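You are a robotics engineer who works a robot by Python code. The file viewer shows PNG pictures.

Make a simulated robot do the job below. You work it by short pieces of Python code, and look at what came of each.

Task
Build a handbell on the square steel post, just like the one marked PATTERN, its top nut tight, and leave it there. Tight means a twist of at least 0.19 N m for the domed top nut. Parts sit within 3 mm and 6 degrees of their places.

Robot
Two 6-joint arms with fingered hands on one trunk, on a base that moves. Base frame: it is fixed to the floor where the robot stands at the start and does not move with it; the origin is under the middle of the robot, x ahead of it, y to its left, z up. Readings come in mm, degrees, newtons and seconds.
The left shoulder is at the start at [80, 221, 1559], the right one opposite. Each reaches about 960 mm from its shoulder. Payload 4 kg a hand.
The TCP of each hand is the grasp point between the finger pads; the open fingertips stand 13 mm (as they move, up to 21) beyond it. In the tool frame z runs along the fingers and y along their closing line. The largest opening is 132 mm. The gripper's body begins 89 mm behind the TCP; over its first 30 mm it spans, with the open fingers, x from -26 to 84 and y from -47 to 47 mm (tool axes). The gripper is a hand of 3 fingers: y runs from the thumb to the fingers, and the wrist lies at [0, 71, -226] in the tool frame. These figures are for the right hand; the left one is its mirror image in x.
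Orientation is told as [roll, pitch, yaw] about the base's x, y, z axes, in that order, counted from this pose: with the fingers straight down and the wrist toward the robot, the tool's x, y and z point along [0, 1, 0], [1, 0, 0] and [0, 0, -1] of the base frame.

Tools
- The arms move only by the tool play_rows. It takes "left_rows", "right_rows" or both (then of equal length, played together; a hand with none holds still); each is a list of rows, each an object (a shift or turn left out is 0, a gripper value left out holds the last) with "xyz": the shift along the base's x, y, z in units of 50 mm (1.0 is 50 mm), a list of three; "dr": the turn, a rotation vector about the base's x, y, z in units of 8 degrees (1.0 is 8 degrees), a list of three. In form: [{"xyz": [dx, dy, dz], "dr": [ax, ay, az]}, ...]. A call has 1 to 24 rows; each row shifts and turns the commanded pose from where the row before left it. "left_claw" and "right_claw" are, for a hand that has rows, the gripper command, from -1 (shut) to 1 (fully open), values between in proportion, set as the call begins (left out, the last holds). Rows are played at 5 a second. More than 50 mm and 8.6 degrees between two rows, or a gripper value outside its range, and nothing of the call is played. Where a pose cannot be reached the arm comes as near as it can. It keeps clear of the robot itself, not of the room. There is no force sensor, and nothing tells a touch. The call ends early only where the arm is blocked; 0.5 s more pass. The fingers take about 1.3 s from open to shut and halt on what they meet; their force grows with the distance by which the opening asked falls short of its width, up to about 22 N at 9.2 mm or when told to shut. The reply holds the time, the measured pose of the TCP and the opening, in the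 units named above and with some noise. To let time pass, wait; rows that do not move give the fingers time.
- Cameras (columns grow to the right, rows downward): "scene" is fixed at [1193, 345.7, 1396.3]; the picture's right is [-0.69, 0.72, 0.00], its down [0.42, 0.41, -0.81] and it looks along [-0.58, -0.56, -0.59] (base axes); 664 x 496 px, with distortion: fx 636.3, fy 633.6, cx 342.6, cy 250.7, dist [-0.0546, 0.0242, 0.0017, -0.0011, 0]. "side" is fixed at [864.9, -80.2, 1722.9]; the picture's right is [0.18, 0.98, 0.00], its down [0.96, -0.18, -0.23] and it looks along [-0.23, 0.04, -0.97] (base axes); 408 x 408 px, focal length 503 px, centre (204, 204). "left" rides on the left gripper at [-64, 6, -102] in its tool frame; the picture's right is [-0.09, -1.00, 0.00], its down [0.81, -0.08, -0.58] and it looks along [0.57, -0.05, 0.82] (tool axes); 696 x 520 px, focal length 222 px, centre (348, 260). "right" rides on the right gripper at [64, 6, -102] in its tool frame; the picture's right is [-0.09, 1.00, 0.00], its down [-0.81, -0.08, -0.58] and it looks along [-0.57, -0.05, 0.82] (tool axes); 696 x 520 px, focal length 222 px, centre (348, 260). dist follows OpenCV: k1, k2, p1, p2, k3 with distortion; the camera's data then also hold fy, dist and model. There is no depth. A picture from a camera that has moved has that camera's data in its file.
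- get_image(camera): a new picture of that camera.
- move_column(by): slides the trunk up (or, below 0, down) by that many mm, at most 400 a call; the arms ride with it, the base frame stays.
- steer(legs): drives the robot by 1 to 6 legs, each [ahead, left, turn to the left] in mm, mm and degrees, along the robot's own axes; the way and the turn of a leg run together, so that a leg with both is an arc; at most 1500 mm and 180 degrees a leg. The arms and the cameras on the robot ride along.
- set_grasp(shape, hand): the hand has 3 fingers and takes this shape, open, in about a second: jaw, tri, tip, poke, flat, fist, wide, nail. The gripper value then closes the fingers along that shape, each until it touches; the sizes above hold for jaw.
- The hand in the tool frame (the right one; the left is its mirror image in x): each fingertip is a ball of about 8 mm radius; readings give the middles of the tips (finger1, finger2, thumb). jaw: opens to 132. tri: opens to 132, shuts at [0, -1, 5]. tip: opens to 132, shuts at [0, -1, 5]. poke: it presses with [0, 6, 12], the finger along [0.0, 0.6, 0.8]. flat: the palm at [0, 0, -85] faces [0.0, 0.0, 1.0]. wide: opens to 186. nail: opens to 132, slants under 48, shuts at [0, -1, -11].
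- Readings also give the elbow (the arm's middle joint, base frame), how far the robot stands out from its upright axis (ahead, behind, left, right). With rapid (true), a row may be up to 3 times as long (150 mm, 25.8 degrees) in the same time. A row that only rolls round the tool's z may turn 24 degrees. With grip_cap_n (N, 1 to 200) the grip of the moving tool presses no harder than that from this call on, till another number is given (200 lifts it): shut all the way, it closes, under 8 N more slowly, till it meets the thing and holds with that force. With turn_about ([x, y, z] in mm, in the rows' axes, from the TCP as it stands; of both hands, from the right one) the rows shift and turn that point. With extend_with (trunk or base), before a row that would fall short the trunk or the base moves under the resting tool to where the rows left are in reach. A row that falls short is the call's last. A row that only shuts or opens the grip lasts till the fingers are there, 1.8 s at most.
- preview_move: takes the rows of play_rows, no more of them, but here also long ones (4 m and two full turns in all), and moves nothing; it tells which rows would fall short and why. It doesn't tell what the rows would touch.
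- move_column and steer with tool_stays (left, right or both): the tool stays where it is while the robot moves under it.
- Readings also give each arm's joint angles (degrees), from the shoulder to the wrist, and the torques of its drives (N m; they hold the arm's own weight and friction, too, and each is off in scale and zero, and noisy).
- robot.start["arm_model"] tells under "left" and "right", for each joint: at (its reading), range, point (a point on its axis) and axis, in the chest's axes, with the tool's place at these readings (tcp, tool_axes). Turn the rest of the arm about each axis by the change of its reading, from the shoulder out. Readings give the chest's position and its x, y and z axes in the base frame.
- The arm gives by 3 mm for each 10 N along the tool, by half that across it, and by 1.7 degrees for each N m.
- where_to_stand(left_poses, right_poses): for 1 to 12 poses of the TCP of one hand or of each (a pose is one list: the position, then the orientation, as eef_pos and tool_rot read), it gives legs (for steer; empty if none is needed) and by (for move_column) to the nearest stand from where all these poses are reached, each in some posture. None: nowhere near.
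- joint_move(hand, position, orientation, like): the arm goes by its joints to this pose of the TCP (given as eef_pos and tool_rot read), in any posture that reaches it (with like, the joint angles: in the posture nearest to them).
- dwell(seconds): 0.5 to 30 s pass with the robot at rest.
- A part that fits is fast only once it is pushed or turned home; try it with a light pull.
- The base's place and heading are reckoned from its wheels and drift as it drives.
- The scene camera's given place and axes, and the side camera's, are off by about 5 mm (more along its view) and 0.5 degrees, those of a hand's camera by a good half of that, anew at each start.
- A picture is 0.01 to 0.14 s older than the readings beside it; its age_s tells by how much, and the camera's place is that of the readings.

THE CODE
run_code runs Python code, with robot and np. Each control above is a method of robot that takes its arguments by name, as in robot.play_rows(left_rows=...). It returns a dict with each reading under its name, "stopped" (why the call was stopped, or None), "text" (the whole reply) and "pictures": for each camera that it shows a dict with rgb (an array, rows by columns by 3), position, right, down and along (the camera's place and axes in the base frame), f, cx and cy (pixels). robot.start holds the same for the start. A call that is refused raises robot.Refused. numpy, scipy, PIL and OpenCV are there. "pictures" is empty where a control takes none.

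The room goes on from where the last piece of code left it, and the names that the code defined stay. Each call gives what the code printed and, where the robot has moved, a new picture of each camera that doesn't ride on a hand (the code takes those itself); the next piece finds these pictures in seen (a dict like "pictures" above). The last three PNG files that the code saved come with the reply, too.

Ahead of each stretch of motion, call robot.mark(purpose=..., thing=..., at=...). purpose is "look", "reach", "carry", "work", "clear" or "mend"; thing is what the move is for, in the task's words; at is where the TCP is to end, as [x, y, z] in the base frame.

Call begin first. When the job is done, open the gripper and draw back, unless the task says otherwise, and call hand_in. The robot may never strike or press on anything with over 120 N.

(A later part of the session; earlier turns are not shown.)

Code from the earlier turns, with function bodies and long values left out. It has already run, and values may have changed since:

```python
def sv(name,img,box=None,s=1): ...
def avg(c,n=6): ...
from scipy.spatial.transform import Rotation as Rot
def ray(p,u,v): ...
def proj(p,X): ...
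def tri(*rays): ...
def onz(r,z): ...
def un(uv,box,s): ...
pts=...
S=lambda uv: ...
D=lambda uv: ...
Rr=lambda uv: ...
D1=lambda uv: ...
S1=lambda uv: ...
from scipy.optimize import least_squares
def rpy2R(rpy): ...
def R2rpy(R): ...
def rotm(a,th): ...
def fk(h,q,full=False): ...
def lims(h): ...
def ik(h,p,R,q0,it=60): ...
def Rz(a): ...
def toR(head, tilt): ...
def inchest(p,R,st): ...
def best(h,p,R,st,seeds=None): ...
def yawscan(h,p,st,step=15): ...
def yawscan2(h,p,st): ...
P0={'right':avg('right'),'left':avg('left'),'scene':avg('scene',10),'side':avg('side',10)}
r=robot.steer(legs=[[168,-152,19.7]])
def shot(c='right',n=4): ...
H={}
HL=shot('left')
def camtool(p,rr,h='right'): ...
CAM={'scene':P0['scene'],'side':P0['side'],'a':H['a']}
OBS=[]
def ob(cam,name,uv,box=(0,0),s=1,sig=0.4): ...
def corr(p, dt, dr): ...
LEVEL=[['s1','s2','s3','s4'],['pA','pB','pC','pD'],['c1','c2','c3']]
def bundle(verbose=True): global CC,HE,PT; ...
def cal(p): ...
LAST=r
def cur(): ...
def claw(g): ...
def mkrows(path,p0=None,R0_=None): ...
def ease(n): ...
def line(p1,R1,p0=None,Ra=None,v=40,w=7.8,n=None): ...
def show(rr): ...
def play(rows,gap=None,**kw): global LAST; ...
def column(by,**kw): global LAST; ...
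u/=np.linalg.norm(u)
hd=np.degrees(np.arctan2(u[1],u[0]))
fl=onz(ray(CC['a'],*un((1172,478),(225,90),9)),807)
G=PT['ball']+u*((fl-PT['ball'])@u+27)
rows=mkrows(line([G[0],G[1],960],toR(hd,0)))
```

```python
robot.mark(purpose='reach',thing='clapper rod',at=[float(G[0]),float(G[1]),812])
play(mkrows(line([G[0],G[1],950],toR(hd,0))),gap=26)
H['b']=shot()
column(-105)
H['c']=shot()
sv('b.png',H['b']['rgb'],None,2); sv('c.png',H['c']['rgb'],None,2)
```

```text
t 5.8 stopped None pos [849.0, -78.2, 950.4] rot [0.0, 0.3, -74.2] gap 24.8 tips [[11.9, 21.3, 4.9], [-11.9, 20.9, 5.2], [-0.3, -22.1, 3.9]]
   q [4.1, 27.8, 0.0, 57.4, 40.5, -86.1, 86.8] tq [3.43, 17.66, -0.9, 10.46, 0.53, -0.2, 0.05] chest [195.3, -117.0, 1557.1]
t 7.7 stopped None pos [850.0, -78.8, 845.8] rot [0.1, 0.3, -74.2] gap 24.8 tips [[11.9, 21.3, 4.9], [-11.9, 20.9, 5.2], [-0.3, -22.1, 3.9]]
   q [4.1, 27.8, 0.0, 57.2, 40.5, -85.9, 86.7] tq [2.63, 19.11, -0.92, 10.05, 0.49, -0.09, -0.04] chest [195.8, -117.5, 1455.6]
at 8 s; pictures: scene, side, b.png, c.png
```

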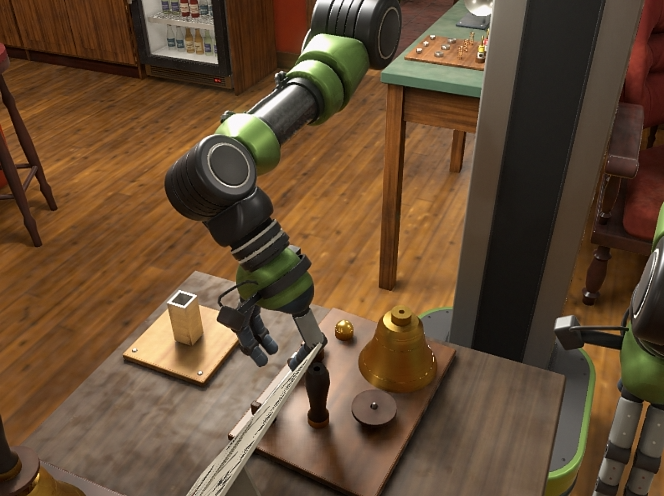

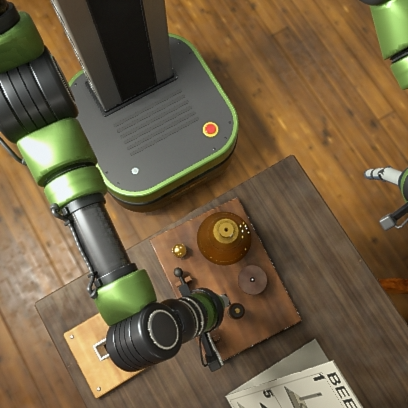

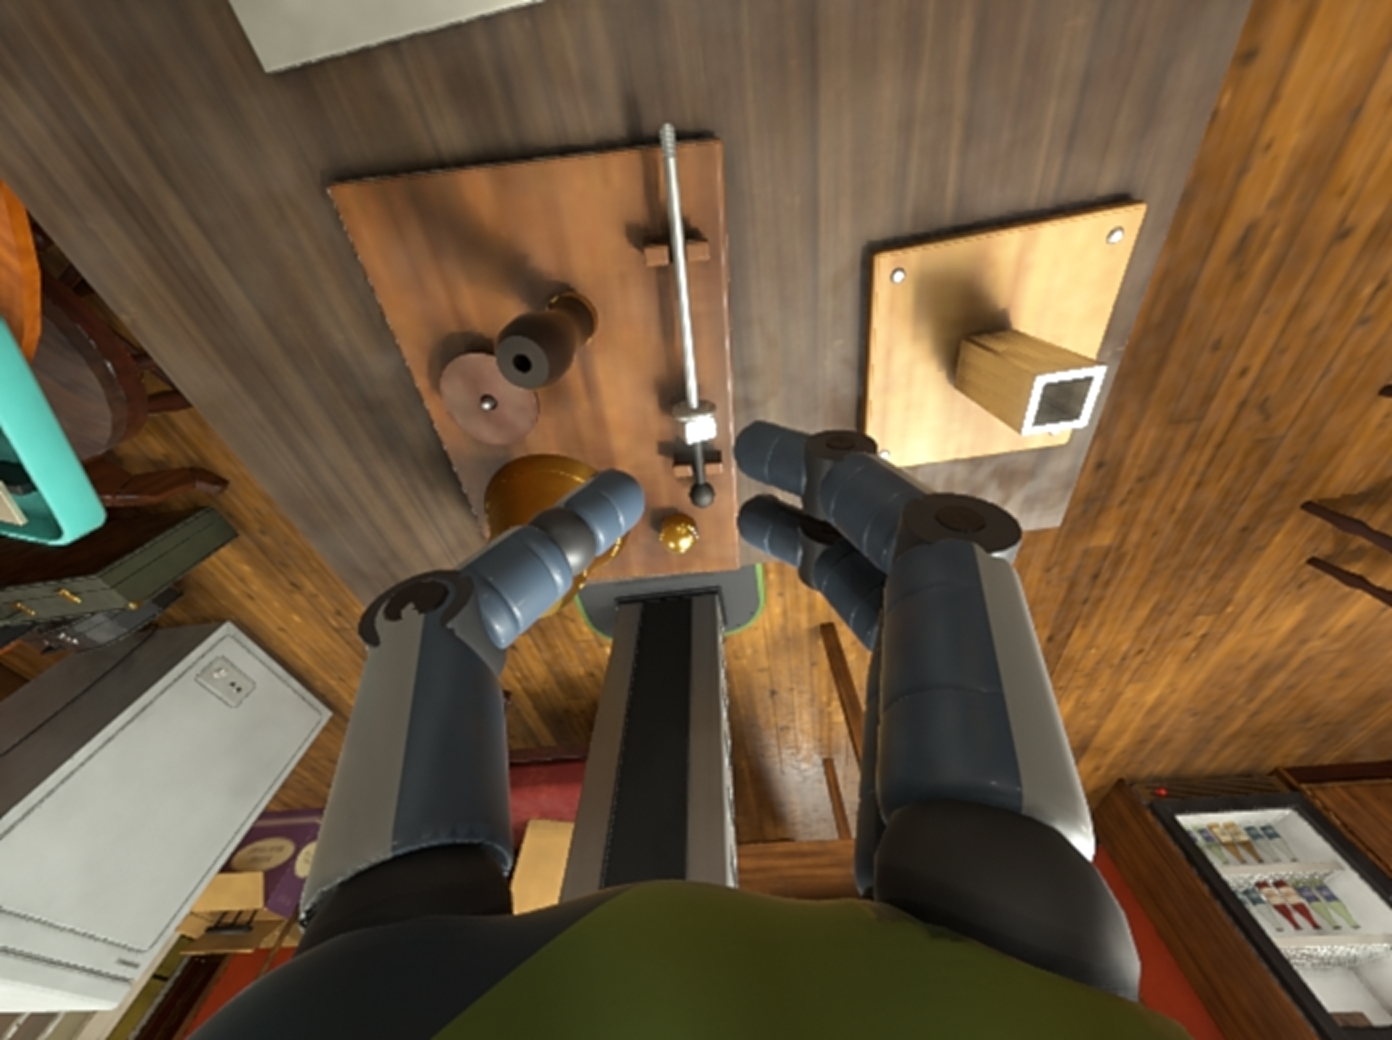

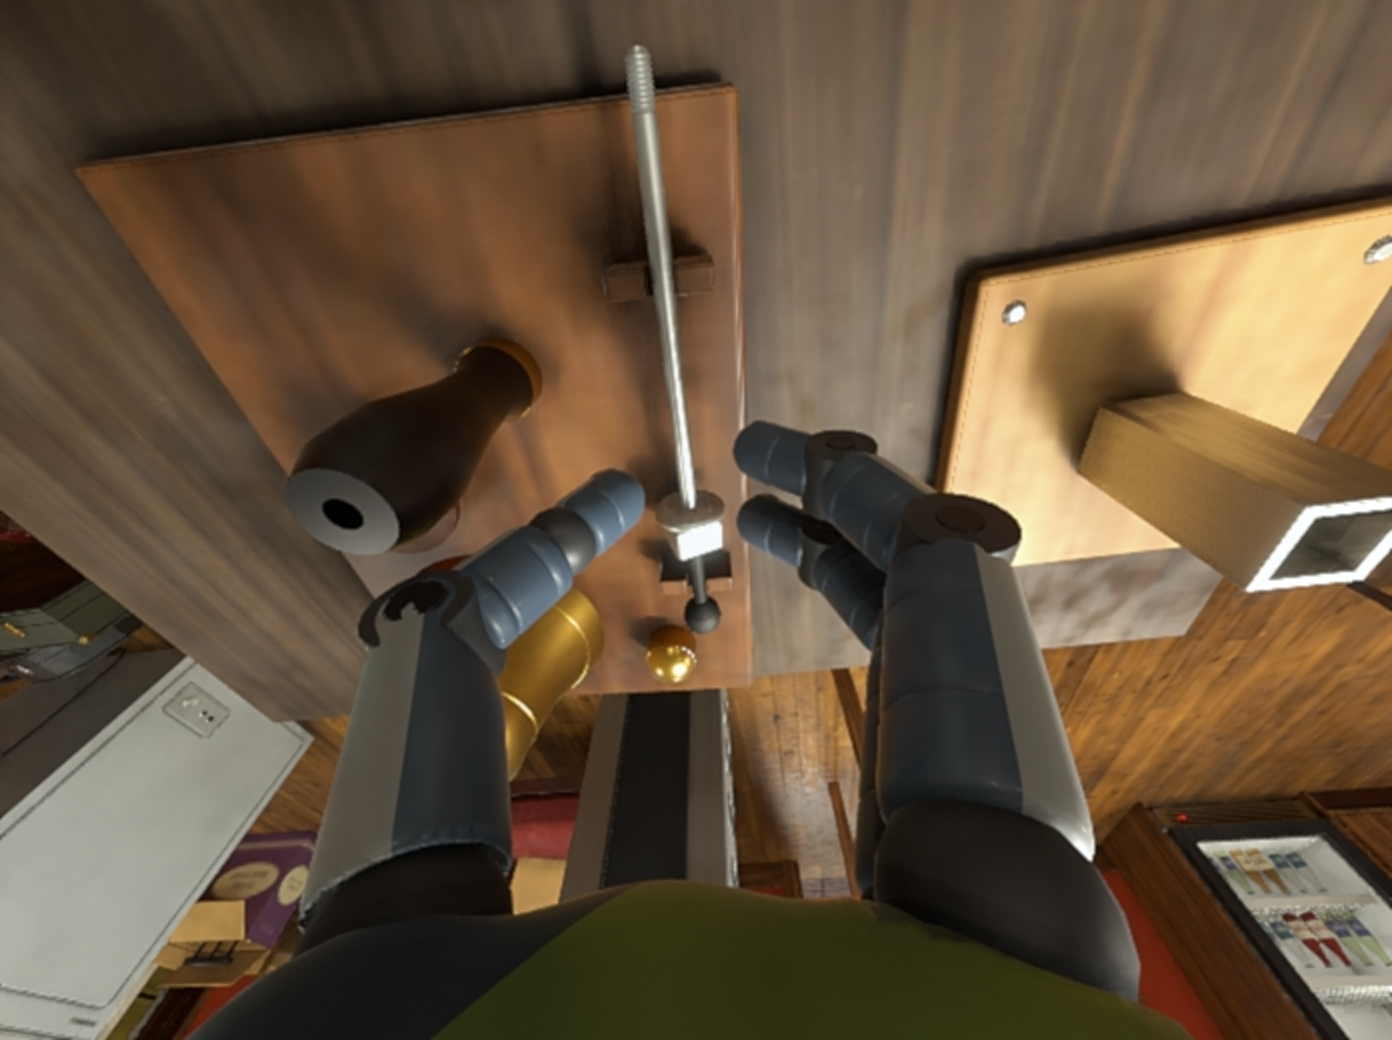

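```python
CAM['b']=H['b'];CAM['c']=H['c']
sv('b1.png',H['b']['rgb'],(155,50,385,295),5)
sv('b2.png',H['b']['rgb'],(425,90,585,240),8)
sv('c1.png',H['c']['rgb'],(290,200,400,355),8)
```

```text
at 8 s; pictures: b1.png, b2.png, c1.png
```

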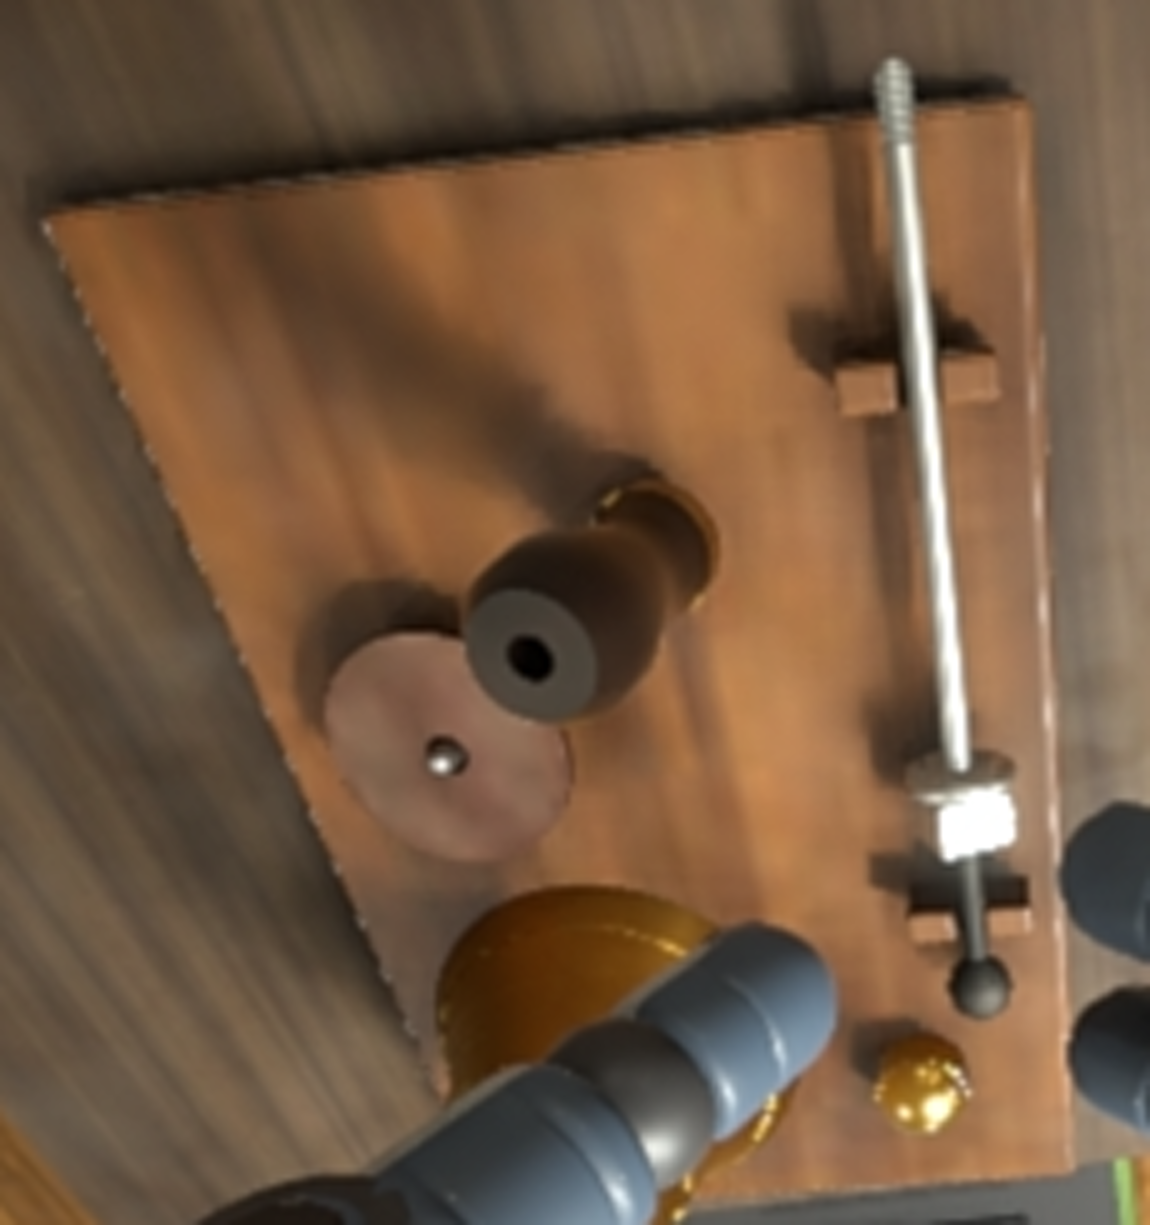

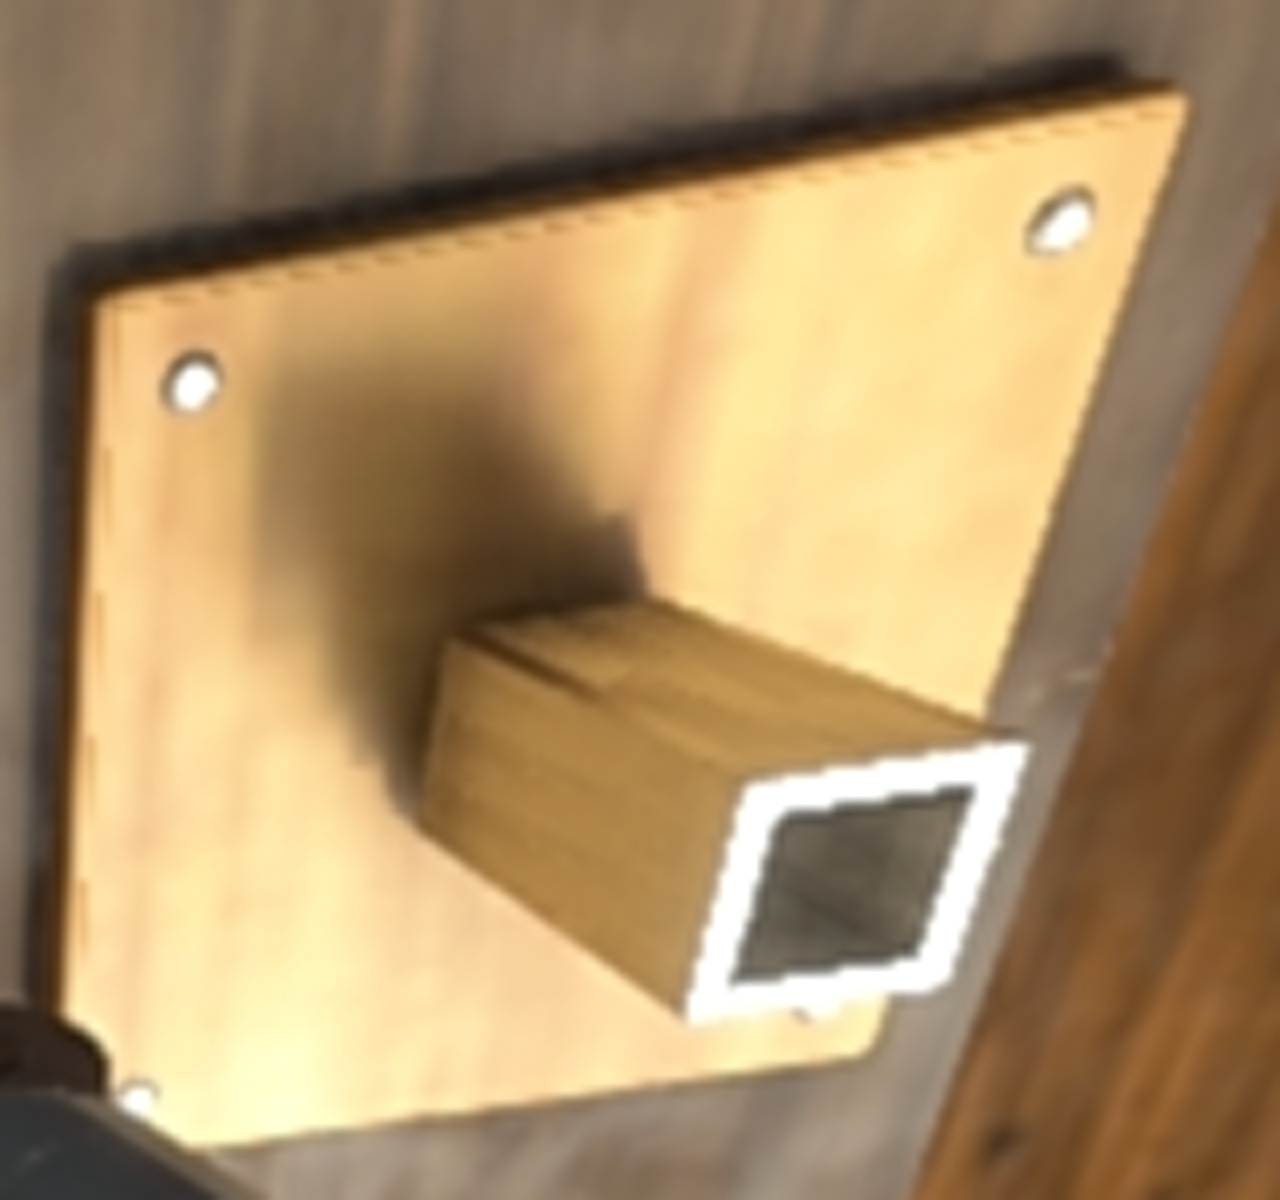

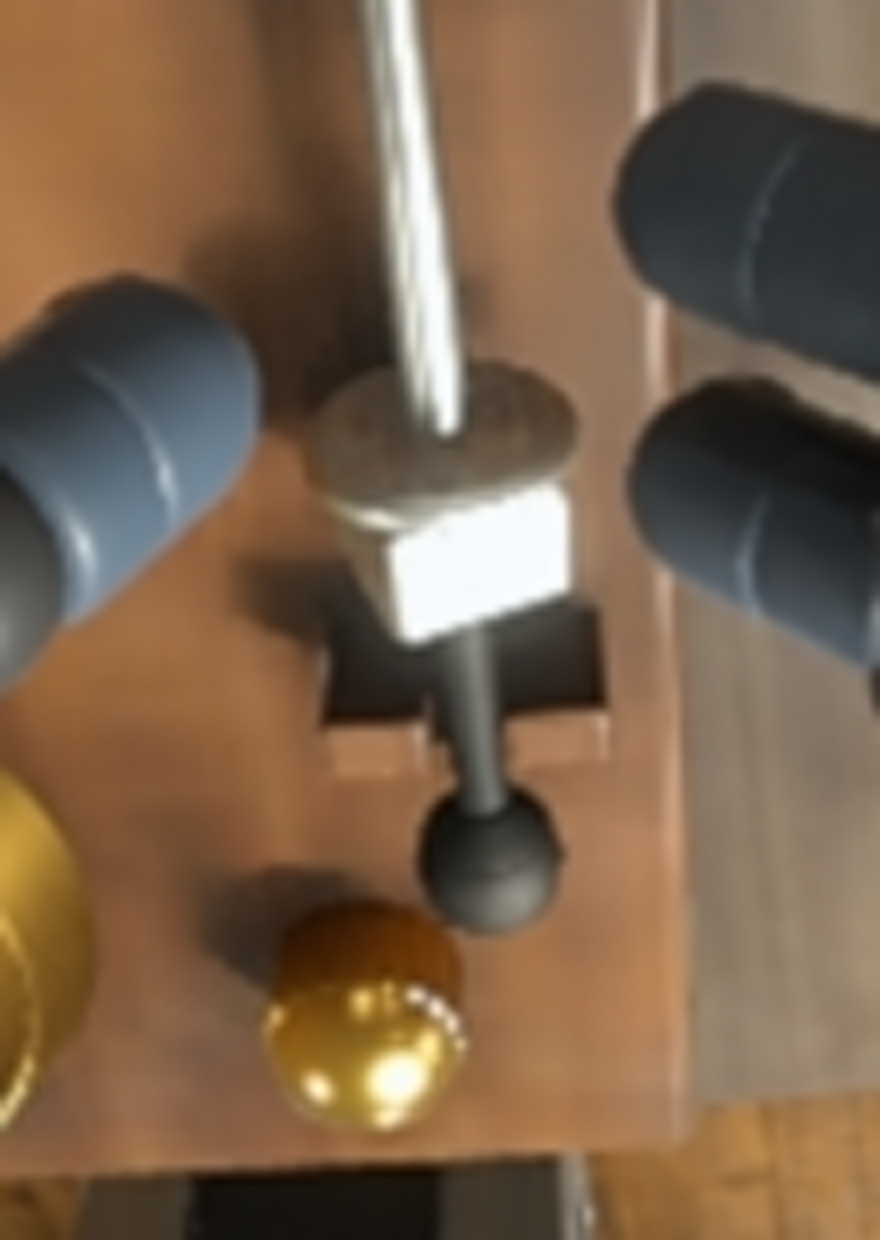

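```python
sv('c2.png',H['c']['rgb'],(280,10,390,160),8)
sv('c3.png',H['c']['rgb'],(130,160,290,300),8)
S_c=avg('scene')
sv('s.png',S_c['rgb'],(200,240,360,440),6)
```

```text
at 8 s; pictures: c2.png, c3.png, s.png
```

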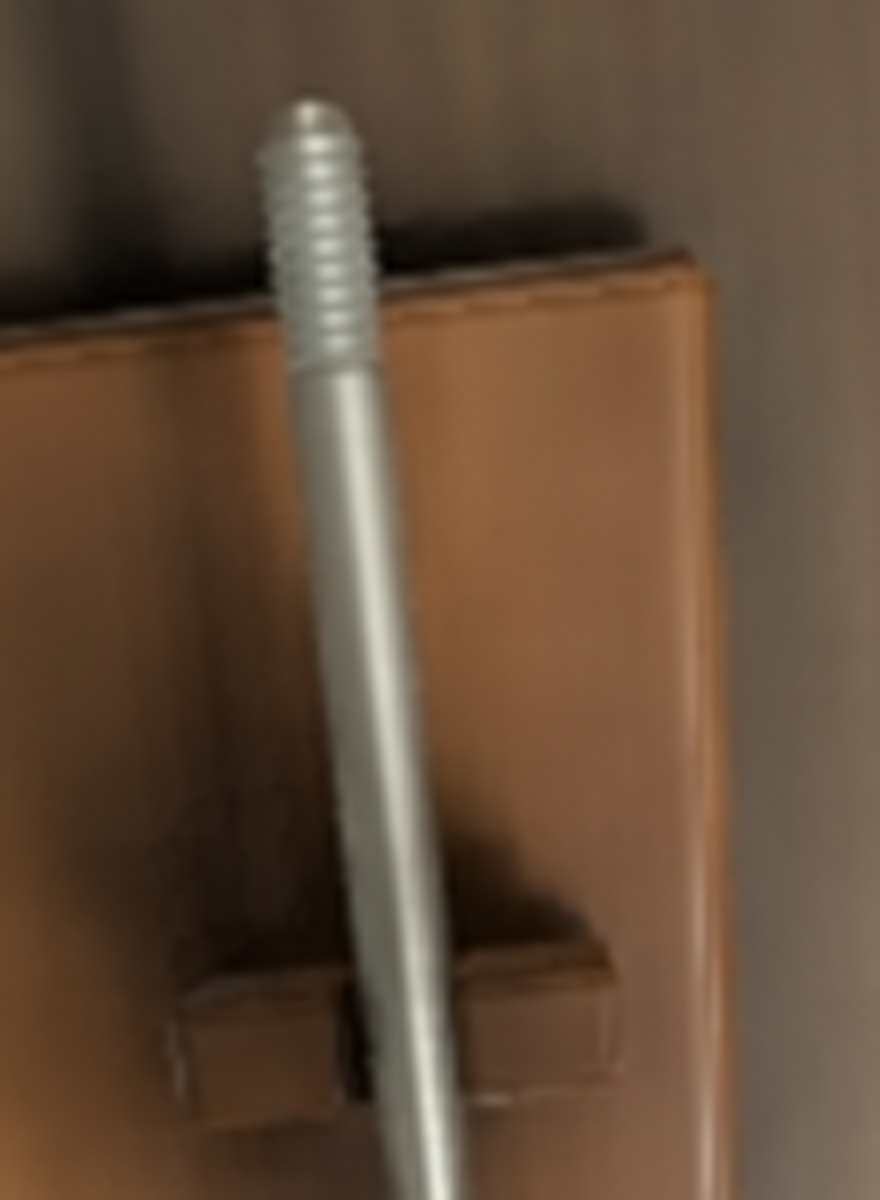

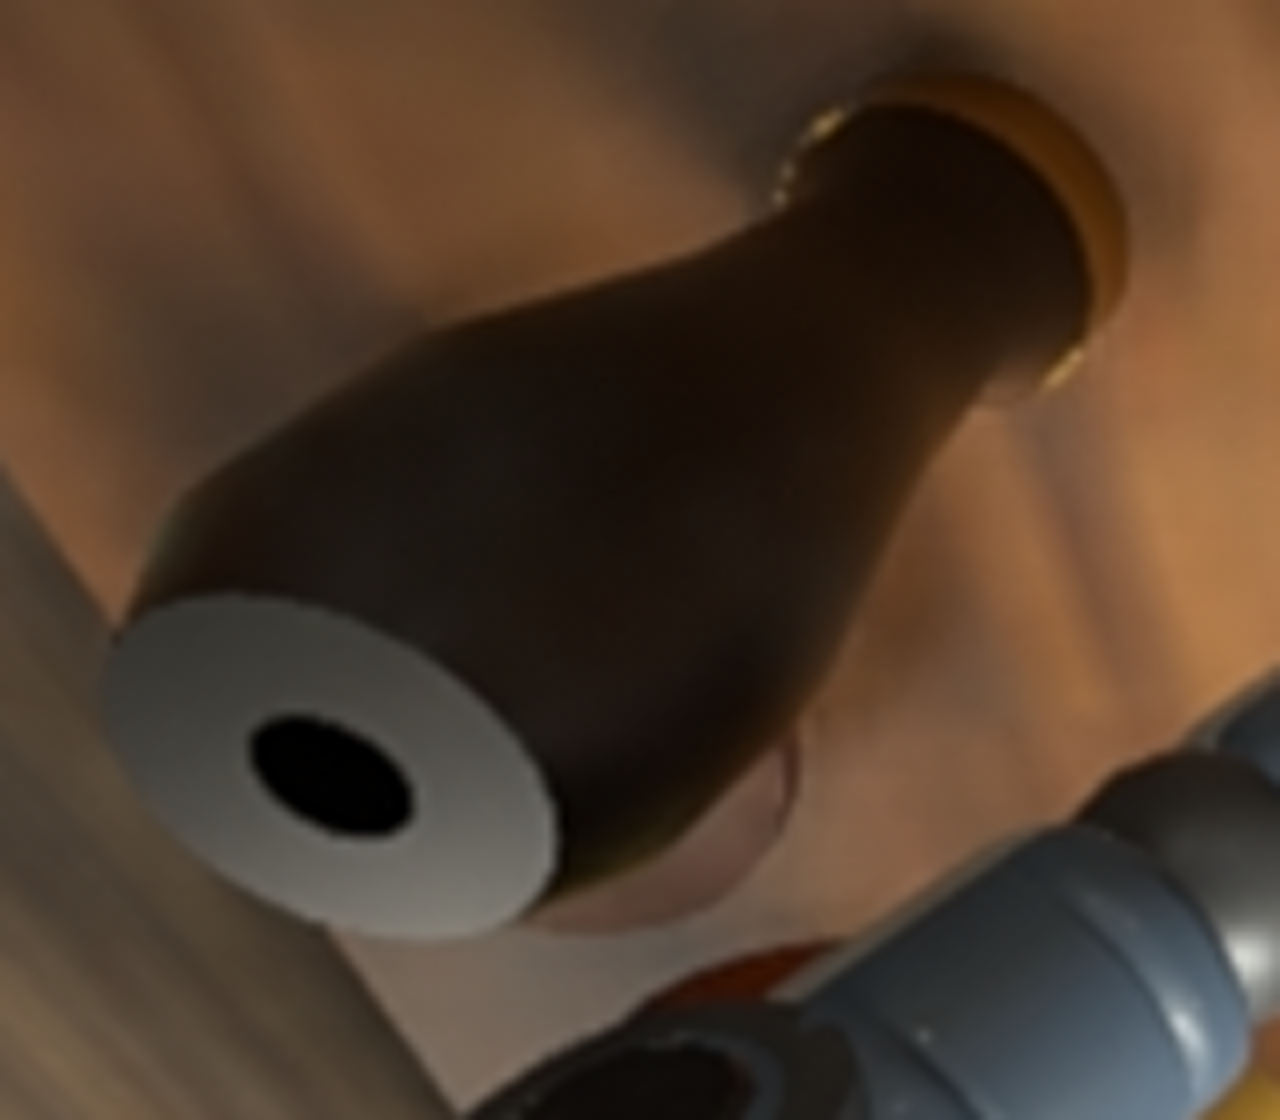

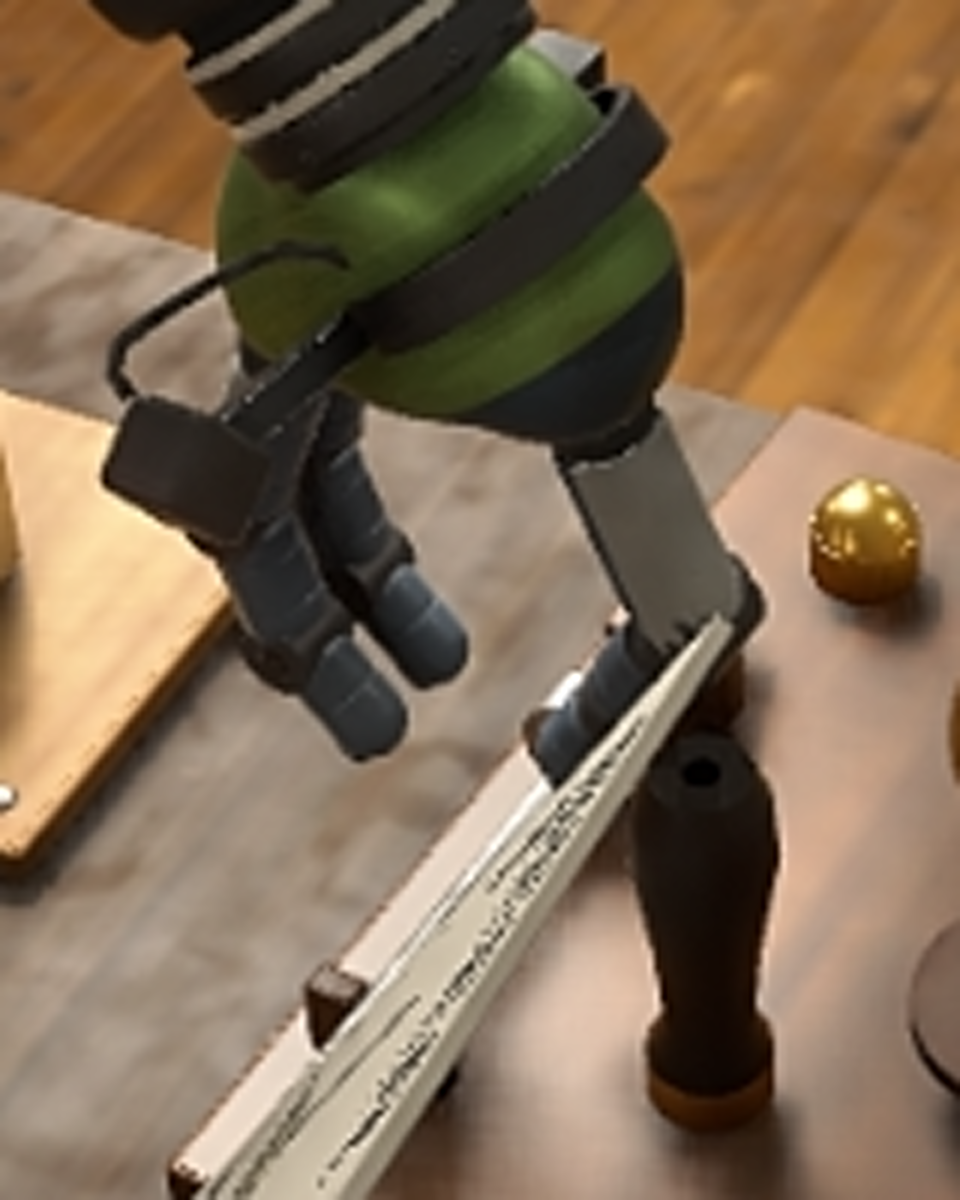

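```python
B1=((155,50),5);B2=((425,90),8);C1=((290,200),8);C2=((280,10),8);C3=((130,160),8)
ob('b','handlehole',(531,658),*B1,.3);ob('b','ball',(980,987),*B1,.3);ob('b','rodtip',(892,57),*B1,.6);ob('b','c3',(1026,104),*B1,.7);ob('b','c1',(1072,1168),*B1,.7);ob('b','peg',(446,757),*B1,.8)
ob('b','s2',(192,383),*B2);ob('b','s3',(1062,223),*B2);ob('b','pC',(746,785),*B2);ob('b','pD',(1028,743),*B2);ob('b','pA',(945,989),*B2);ob('b','pB',(687,1024),*B2)
ob('c','ball',(490,858),*C1,.4);ob('c','c1',(686,1138),*C1,.8);ob('c','rodtip',(308,98),*C2,.8);ob('c','c3',(704,278),*C2,1.5);ob('c','handlehole',(331,776),*C3,.3)
ob('c','s2',(1014,313),(0,0),2,.7);ob('c','pB',(1248,590),(0,0),2,.8);ob('c','pC',(1303,507),(0,0),2,.8)
ob('c','flange',(444,430),*C1,.6);ob('b','flange',(961,768),*B1,.6);ob('a','flange',(1168,472),(225,90),9,.8)
# square's lower corners
ob('c','q1',(400,643),*C1,.6);ob('c','q2',(571,587),*C1,.6);ob('a','q1',(997,432),(225,90),9,.6);ob('a','q2',(1006,598),(225,90),9,.6);ob('b','q1',(944,861),*B1,.6);ob('b','q2',(1016,841),*B1,.6)
ob('side','q1',(278,507),(160,235),9,.6);ob('side','q2',(205,545),(160,235),9,.6)
bundle()
u=PT['rodtip']-PT['ball']; u/=np.linalg.norm(u); hd=np.degrees(np.arctan2(u[1],u[0])); print(u,hd)
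Rg=toR(hd,0)
for n in ['handlehole','flange','ball','rodtip','q1','q2']: print(n,Rg.T@(PT[n]-PT['flange']))
p,R=cur()
for t in LAST['right_fingertips']: print('tip px',(proj(CC['c'],p+R@np.array(t))[0]-np.array(C1[0])+.5)*8-.5)
# knuckle outline on planes x=10,12
for uv in [(360,630),(372,600),(400,578),(445,571),(472,585)]:
    o,d=ray(CC['c'],*un(uv,(0,0),2)); o=R.T@(o-p); d=R.T@d
    print(uv,o+d*(12-o[0])/d[0])
```

```text
he [ 2.5  -0.87 -0.89 -0.01 -0.06 -0.27]
scene [-0.52  0.9   2.48  0.01  0.45  0.08]
side [ 4.31 -1.29 -6.23 -0.08  0.4  -0.12]
a [ 0.02  0.19 -0.45 -0.08 -0.01  0.  ]
b [ 0.53 -0.43  0.37  0.02  0.06 -0.03]
c [-0.38  0.15  0.03  0.06 -0.06 -0.02]
ball [767.72 -99.54 807.41] []
bellhole [718.12  -4.38 879.26] []
c1 [ 696.41 -142.32  788.81] []
c2 [645.72  36.74 788.86] []
c3 [941.54 -73.85 788.84] [('c', [-1.1, -0.7])]
flange [824.26 -83.96 808.16] []
handlehole [855.24 -12.27 877.7 ] []
pA [ 867.52 -260.17  857.08] []
pB [ 858.1  -233.67  857.06] [('a', [0.1, 0.8]), ('c', [-1.4, 0.5])]
pC [ 884.1  -223.65  856.85] [('c', [0.6, -0.0])]
pD [ 893.97 -249.99  857.09] []
peg [804.88  30.46 810.05] [('b', [-0.2, 0.8])]
q1 [806.19 -83.38 818.4 ] []
q2 [810.58 -99.28 811.27] []
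rodtip [941.21 -50.95 807.97] [('side', [0.7, -0.1])]
s1 [ 809.52 -211.83  789.54] []
s2 [ 906.45 -175.65  789.54] []
s3 [ 942.61 -272.9   789.49] []
s4 [ 845.42 -308.6   789.53] []
[0.96 0.27 0.  ] 15.647081195644452
handlehole [ 49.17 -60.68 -69.54]
flange [0. 0. 0.]
ball [-58.65  -0.25   0.75]
rodtip [121.52  -0.25   0.18]
q1 [-17.24  -5.43 -10.24]
q2 [-17.3   11.06  -3.11]
tip px [727.42 194.32]
tip px [723.68 487.05]
tip px [112.13 406.8 ]
(360, 630) [ 12.   -52.44 -51.26]
(372, 600) [ 12.   -54.88 -44.05]
(400, 578) [ 12.   -52.83 -38.36]
(445, 571) [ 12.   -44.44 -37.15]
(472, 585) [ 12.   -37.05 -41.71]
at 8 s; pictures: none, as the robot has not moved
```

```python
Rg=rotm(u,np.radians(12))@toR(hd,0); print(Rg[:,2], R2rpy(Rg))
Gp=PT['flange']+u*23
tcp=Gp-Rg@np.array([0,-.5,4.5]); print(tcp)
p,R=cur()
mid=tcp+np.array([0,0,22])
path=line(mid,Rg,n=2)+line(tcp,Rg,mid,Rg,n=2)
robot.mark(purpose='reach',thing='clapper rod',at=[float(v) for v in tcp])
play(mkrows(path))
H['d']=shot(); sv('d.png',H['d']['rgb'],None,2); sv('d1.png',H['d']['rgb'],(290,200,400,355),8)
```

```text
[-0.06  0.2  -0.98] [  0.    12.   -74.31]
[846.79 -79.13 812.53]
t 9.0 stopped None pos [846.0, -81.4, 810.9] rot [-0.4, 11.7, -74.6] gap 24.8 tips [[11.9, 21.3, 4.9], [-11.9, 20.9, 5.2], [-0.3, -22.1, 3.9]]
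   q [8.6, 31.4, 0.0, 42.0, 52.0, -83.1, 74.6] tq [3.08, 18.06, -1.01, 9.37, 0.7, -0.16, -0.06] chest [194.3, -117.7, 1455.4]
at 9 s; pictures: scene, side, d.png, d1.png
```

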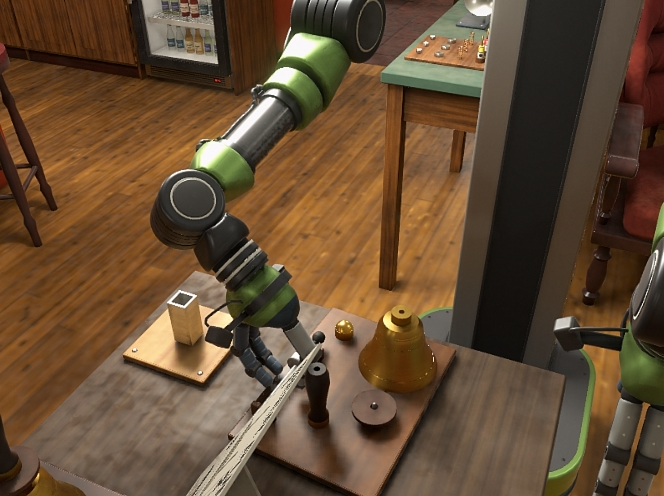

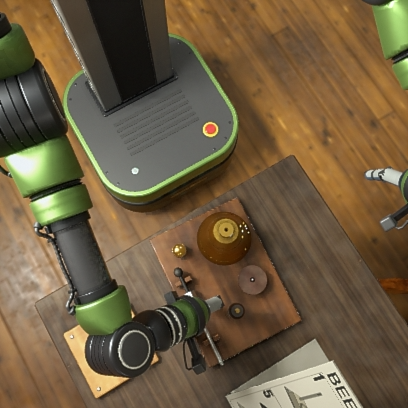

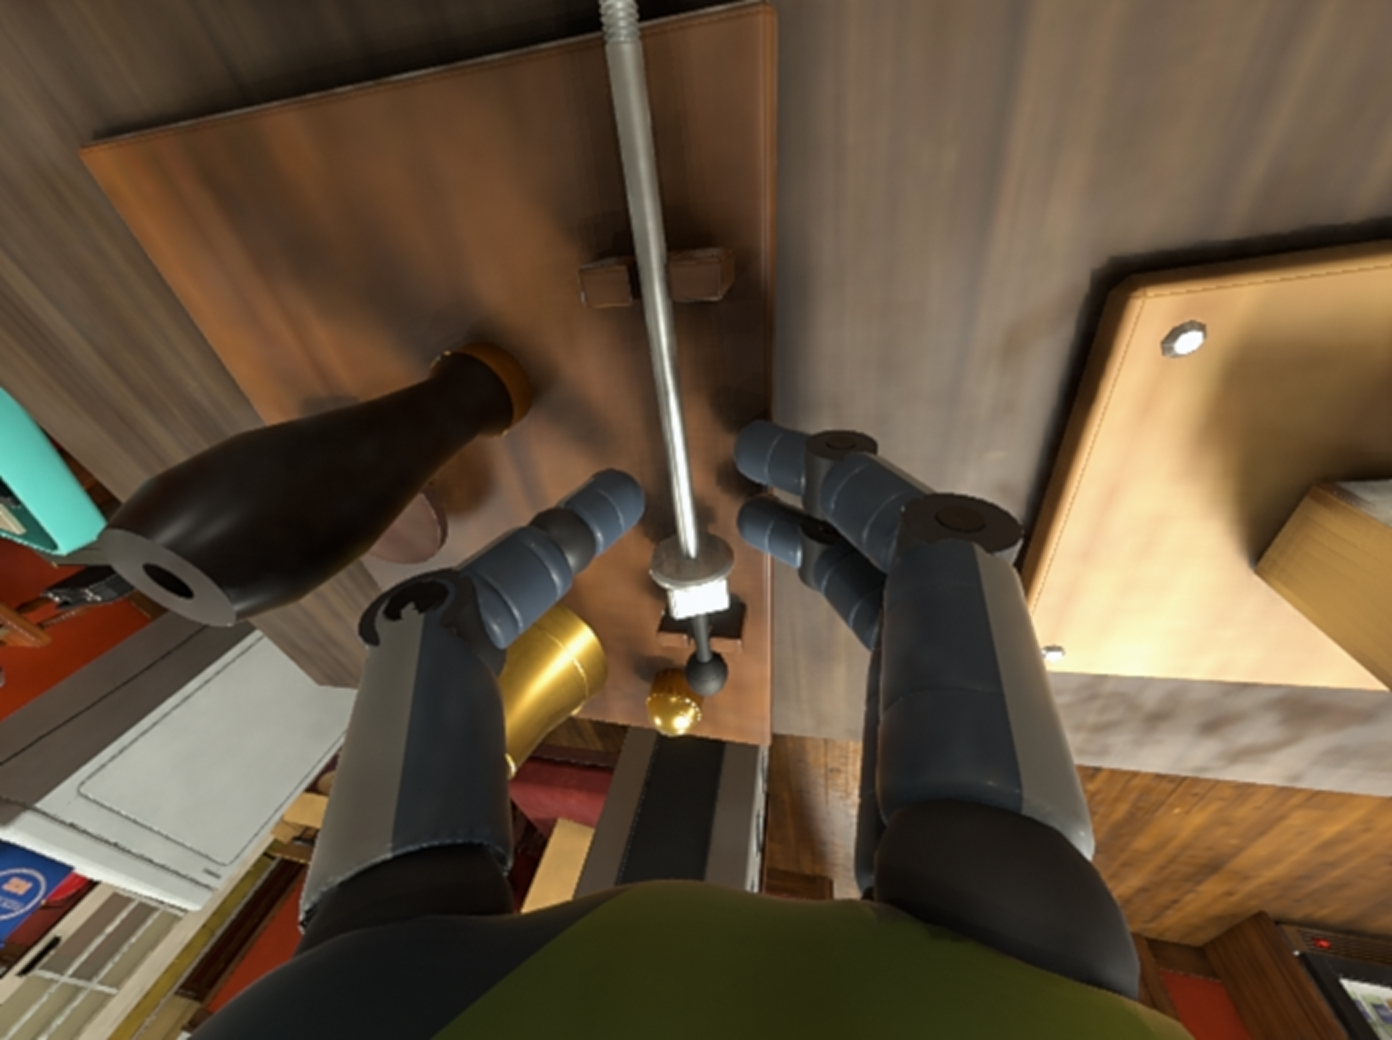

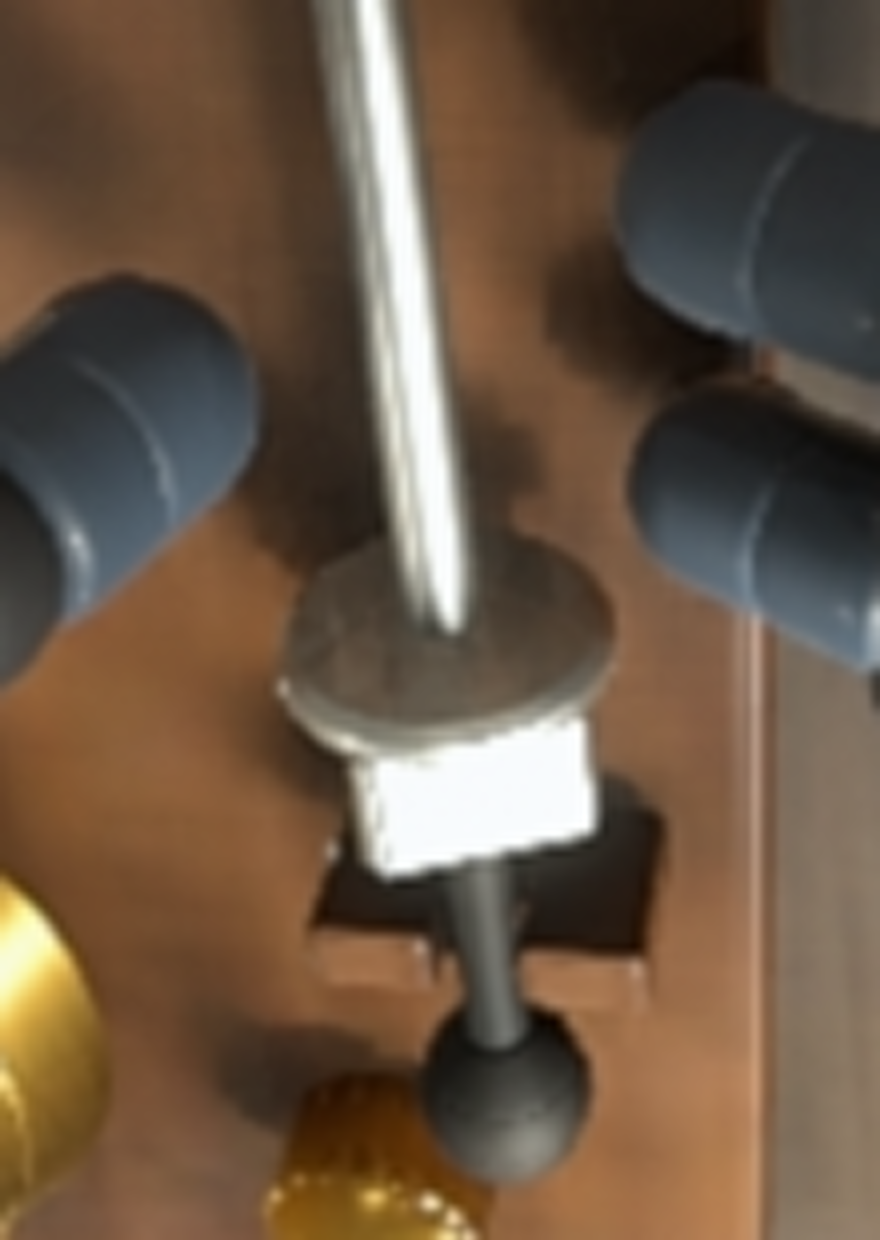

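```python
print(camtool(H['d'],LAST))
ps=[robot.get_image(camera='right')['pictures']['right'] for i in range(6)]
for q in ps: print(q['position'],np.round(q['along'],4).tolist())
CAM['d']=H['d']
ob('d','ball',(508,1092),*C1,.4);ob('d','flange',(446,630),*C1,.7);ob('d','q1',(381,879),*C1,.7);ob('d','q2',(598,829),*C1,.7)
ob('d','handlehole',(168,580),(0,0),2,.7);ob('d','s2',(1184,339),(0,0),2,.8);ob('d','s1',(1052,653),(0,0),2,.8);ob('d','c1',(769,743),(0,0),2,.9)
bundle()
p,R=cur()
for n in ['flange','ball','rodtip']: print(n,R.T@(PT[n]-p))
```

```text
(array([  66.23,    5.07, -101.7 ]), array([[-0.09, -0.81, -0.57],
       [ 1.  , -0.08, -0.05],
       [-0.  , -0.58,  0.82]]))
[917.3 -88.2 909. ] [-0.6157, 0.0555, -0.786]
[917.3 -88.2 909. ] [-0.6157, 0.0555, -0.786]
[917.3 -88.2 909. ] [-0.6157, 0.0555, -0.786]
[917.3 -88.2 909. ] [-0.6157, 0.0555, -0.786]
[917.3 -88.2 909. ] [-0.6157, 0.0555, -0.786]
[917.3 -88.2 909. ] [-0.6157, 0.0555, -0.786]
he [ 2.51 -0.98  0.27  0.08  0.01 -0.34]
scene [-0.29  1.24  3.27 -0.02  0.4   0.04]
side [ 3.95 -1.05 -4.9  -0.1   0.39 -0.21]
a [ 0.02  0.23 -0.49 -0.11 -0.    0.01]
b [ 0.6  -0.74  0.21  0.03  0.07 -0.02]
c [-0.35 -0.29 -0.28  0.07 -0.04 -0.01]
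d [-0.08  0.72  0.59  0.02 -0.02 -0.02]
ball [768.01 -99.92 806.3 ] []
bellhole [718.25  -4.83 878.16] []
c1 [ 696.78 -142.89  787.59] []
c2 [645.79  36.22 787.66] []
c3 [941.83 -73.93 787.66] [('c', [-1.1, -0.7])]
flange [824.56 -84.18 807.12] []
handlehole [855.38 -12.54 876.68] []
pA [ 868.01 -260.27  856.06] []
pB [ 858.55 -233.79  856.03] [('a', [0.1, 0.8]), ('c', [-1.4, 0.5])]
pC [ 884.52 -223.76  855.83] [('c', [0.6, -0.1])]
pD [ 894.43 -250.07  856.07] []
peg [804.97  30.13 808.95] [('b', [-0.3, 0.8])]
q1 [806.37 -83.85 817.13] []
q2 [810.83 -99.64 809.99] []
rodtip [941.39 -51.02 807.09] [('side', [0.7, -0.1])]
s1 [ 809.9  -211.93  788.56] []
s2 [ 906.93 -175.72  788.51] []
s3 [ 943.18 -272.93  788.49] []
s4 [ 846.04 -308.68  788.52] []
flange [-21.38  -2.18   4.46]
ball [-80.07  -1.86   5.64]
rodtip [100.06  -3.11   3.84]
at 9 s; pictures: none, as the robot has not moved
```

```python
def rel(d=(0,0,0),dr=(0,0,0)): return {'xyz':[float(v)/50 for v in d],'dr':[float(v)/8 for v in dr]}
p,R=cur()
play([rel(-1.3*R[:,1]),rel(),rel(),rel()],gap=0)
H['e']=shot(); sv('e1.png',H['e']['rgb'],(290,200,400,355),8); sv('e.png',H['e']['rgb'],None,2)
```

```text
t 10.4 stopped None pos [845.5, -79.1, 811.5] rot [-0.4, 11.7, -74.6] gap 0.7 tips [[12.0, 7.5, 4.8], [-12.1, 7.7, 5.0], [-0.4, -9.8, 3.6]]
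   q [8.4, 31.5, 0.0, 41.8, 52.1, -82.8, 74.5] tq [2.99, 19.69, -0.77, 9.12, 0.55, -0.09, -0.06] chest [194.1, -117.9, 1455.3]
at 10 s; pictures: scene, side, e1.png, e.png
```

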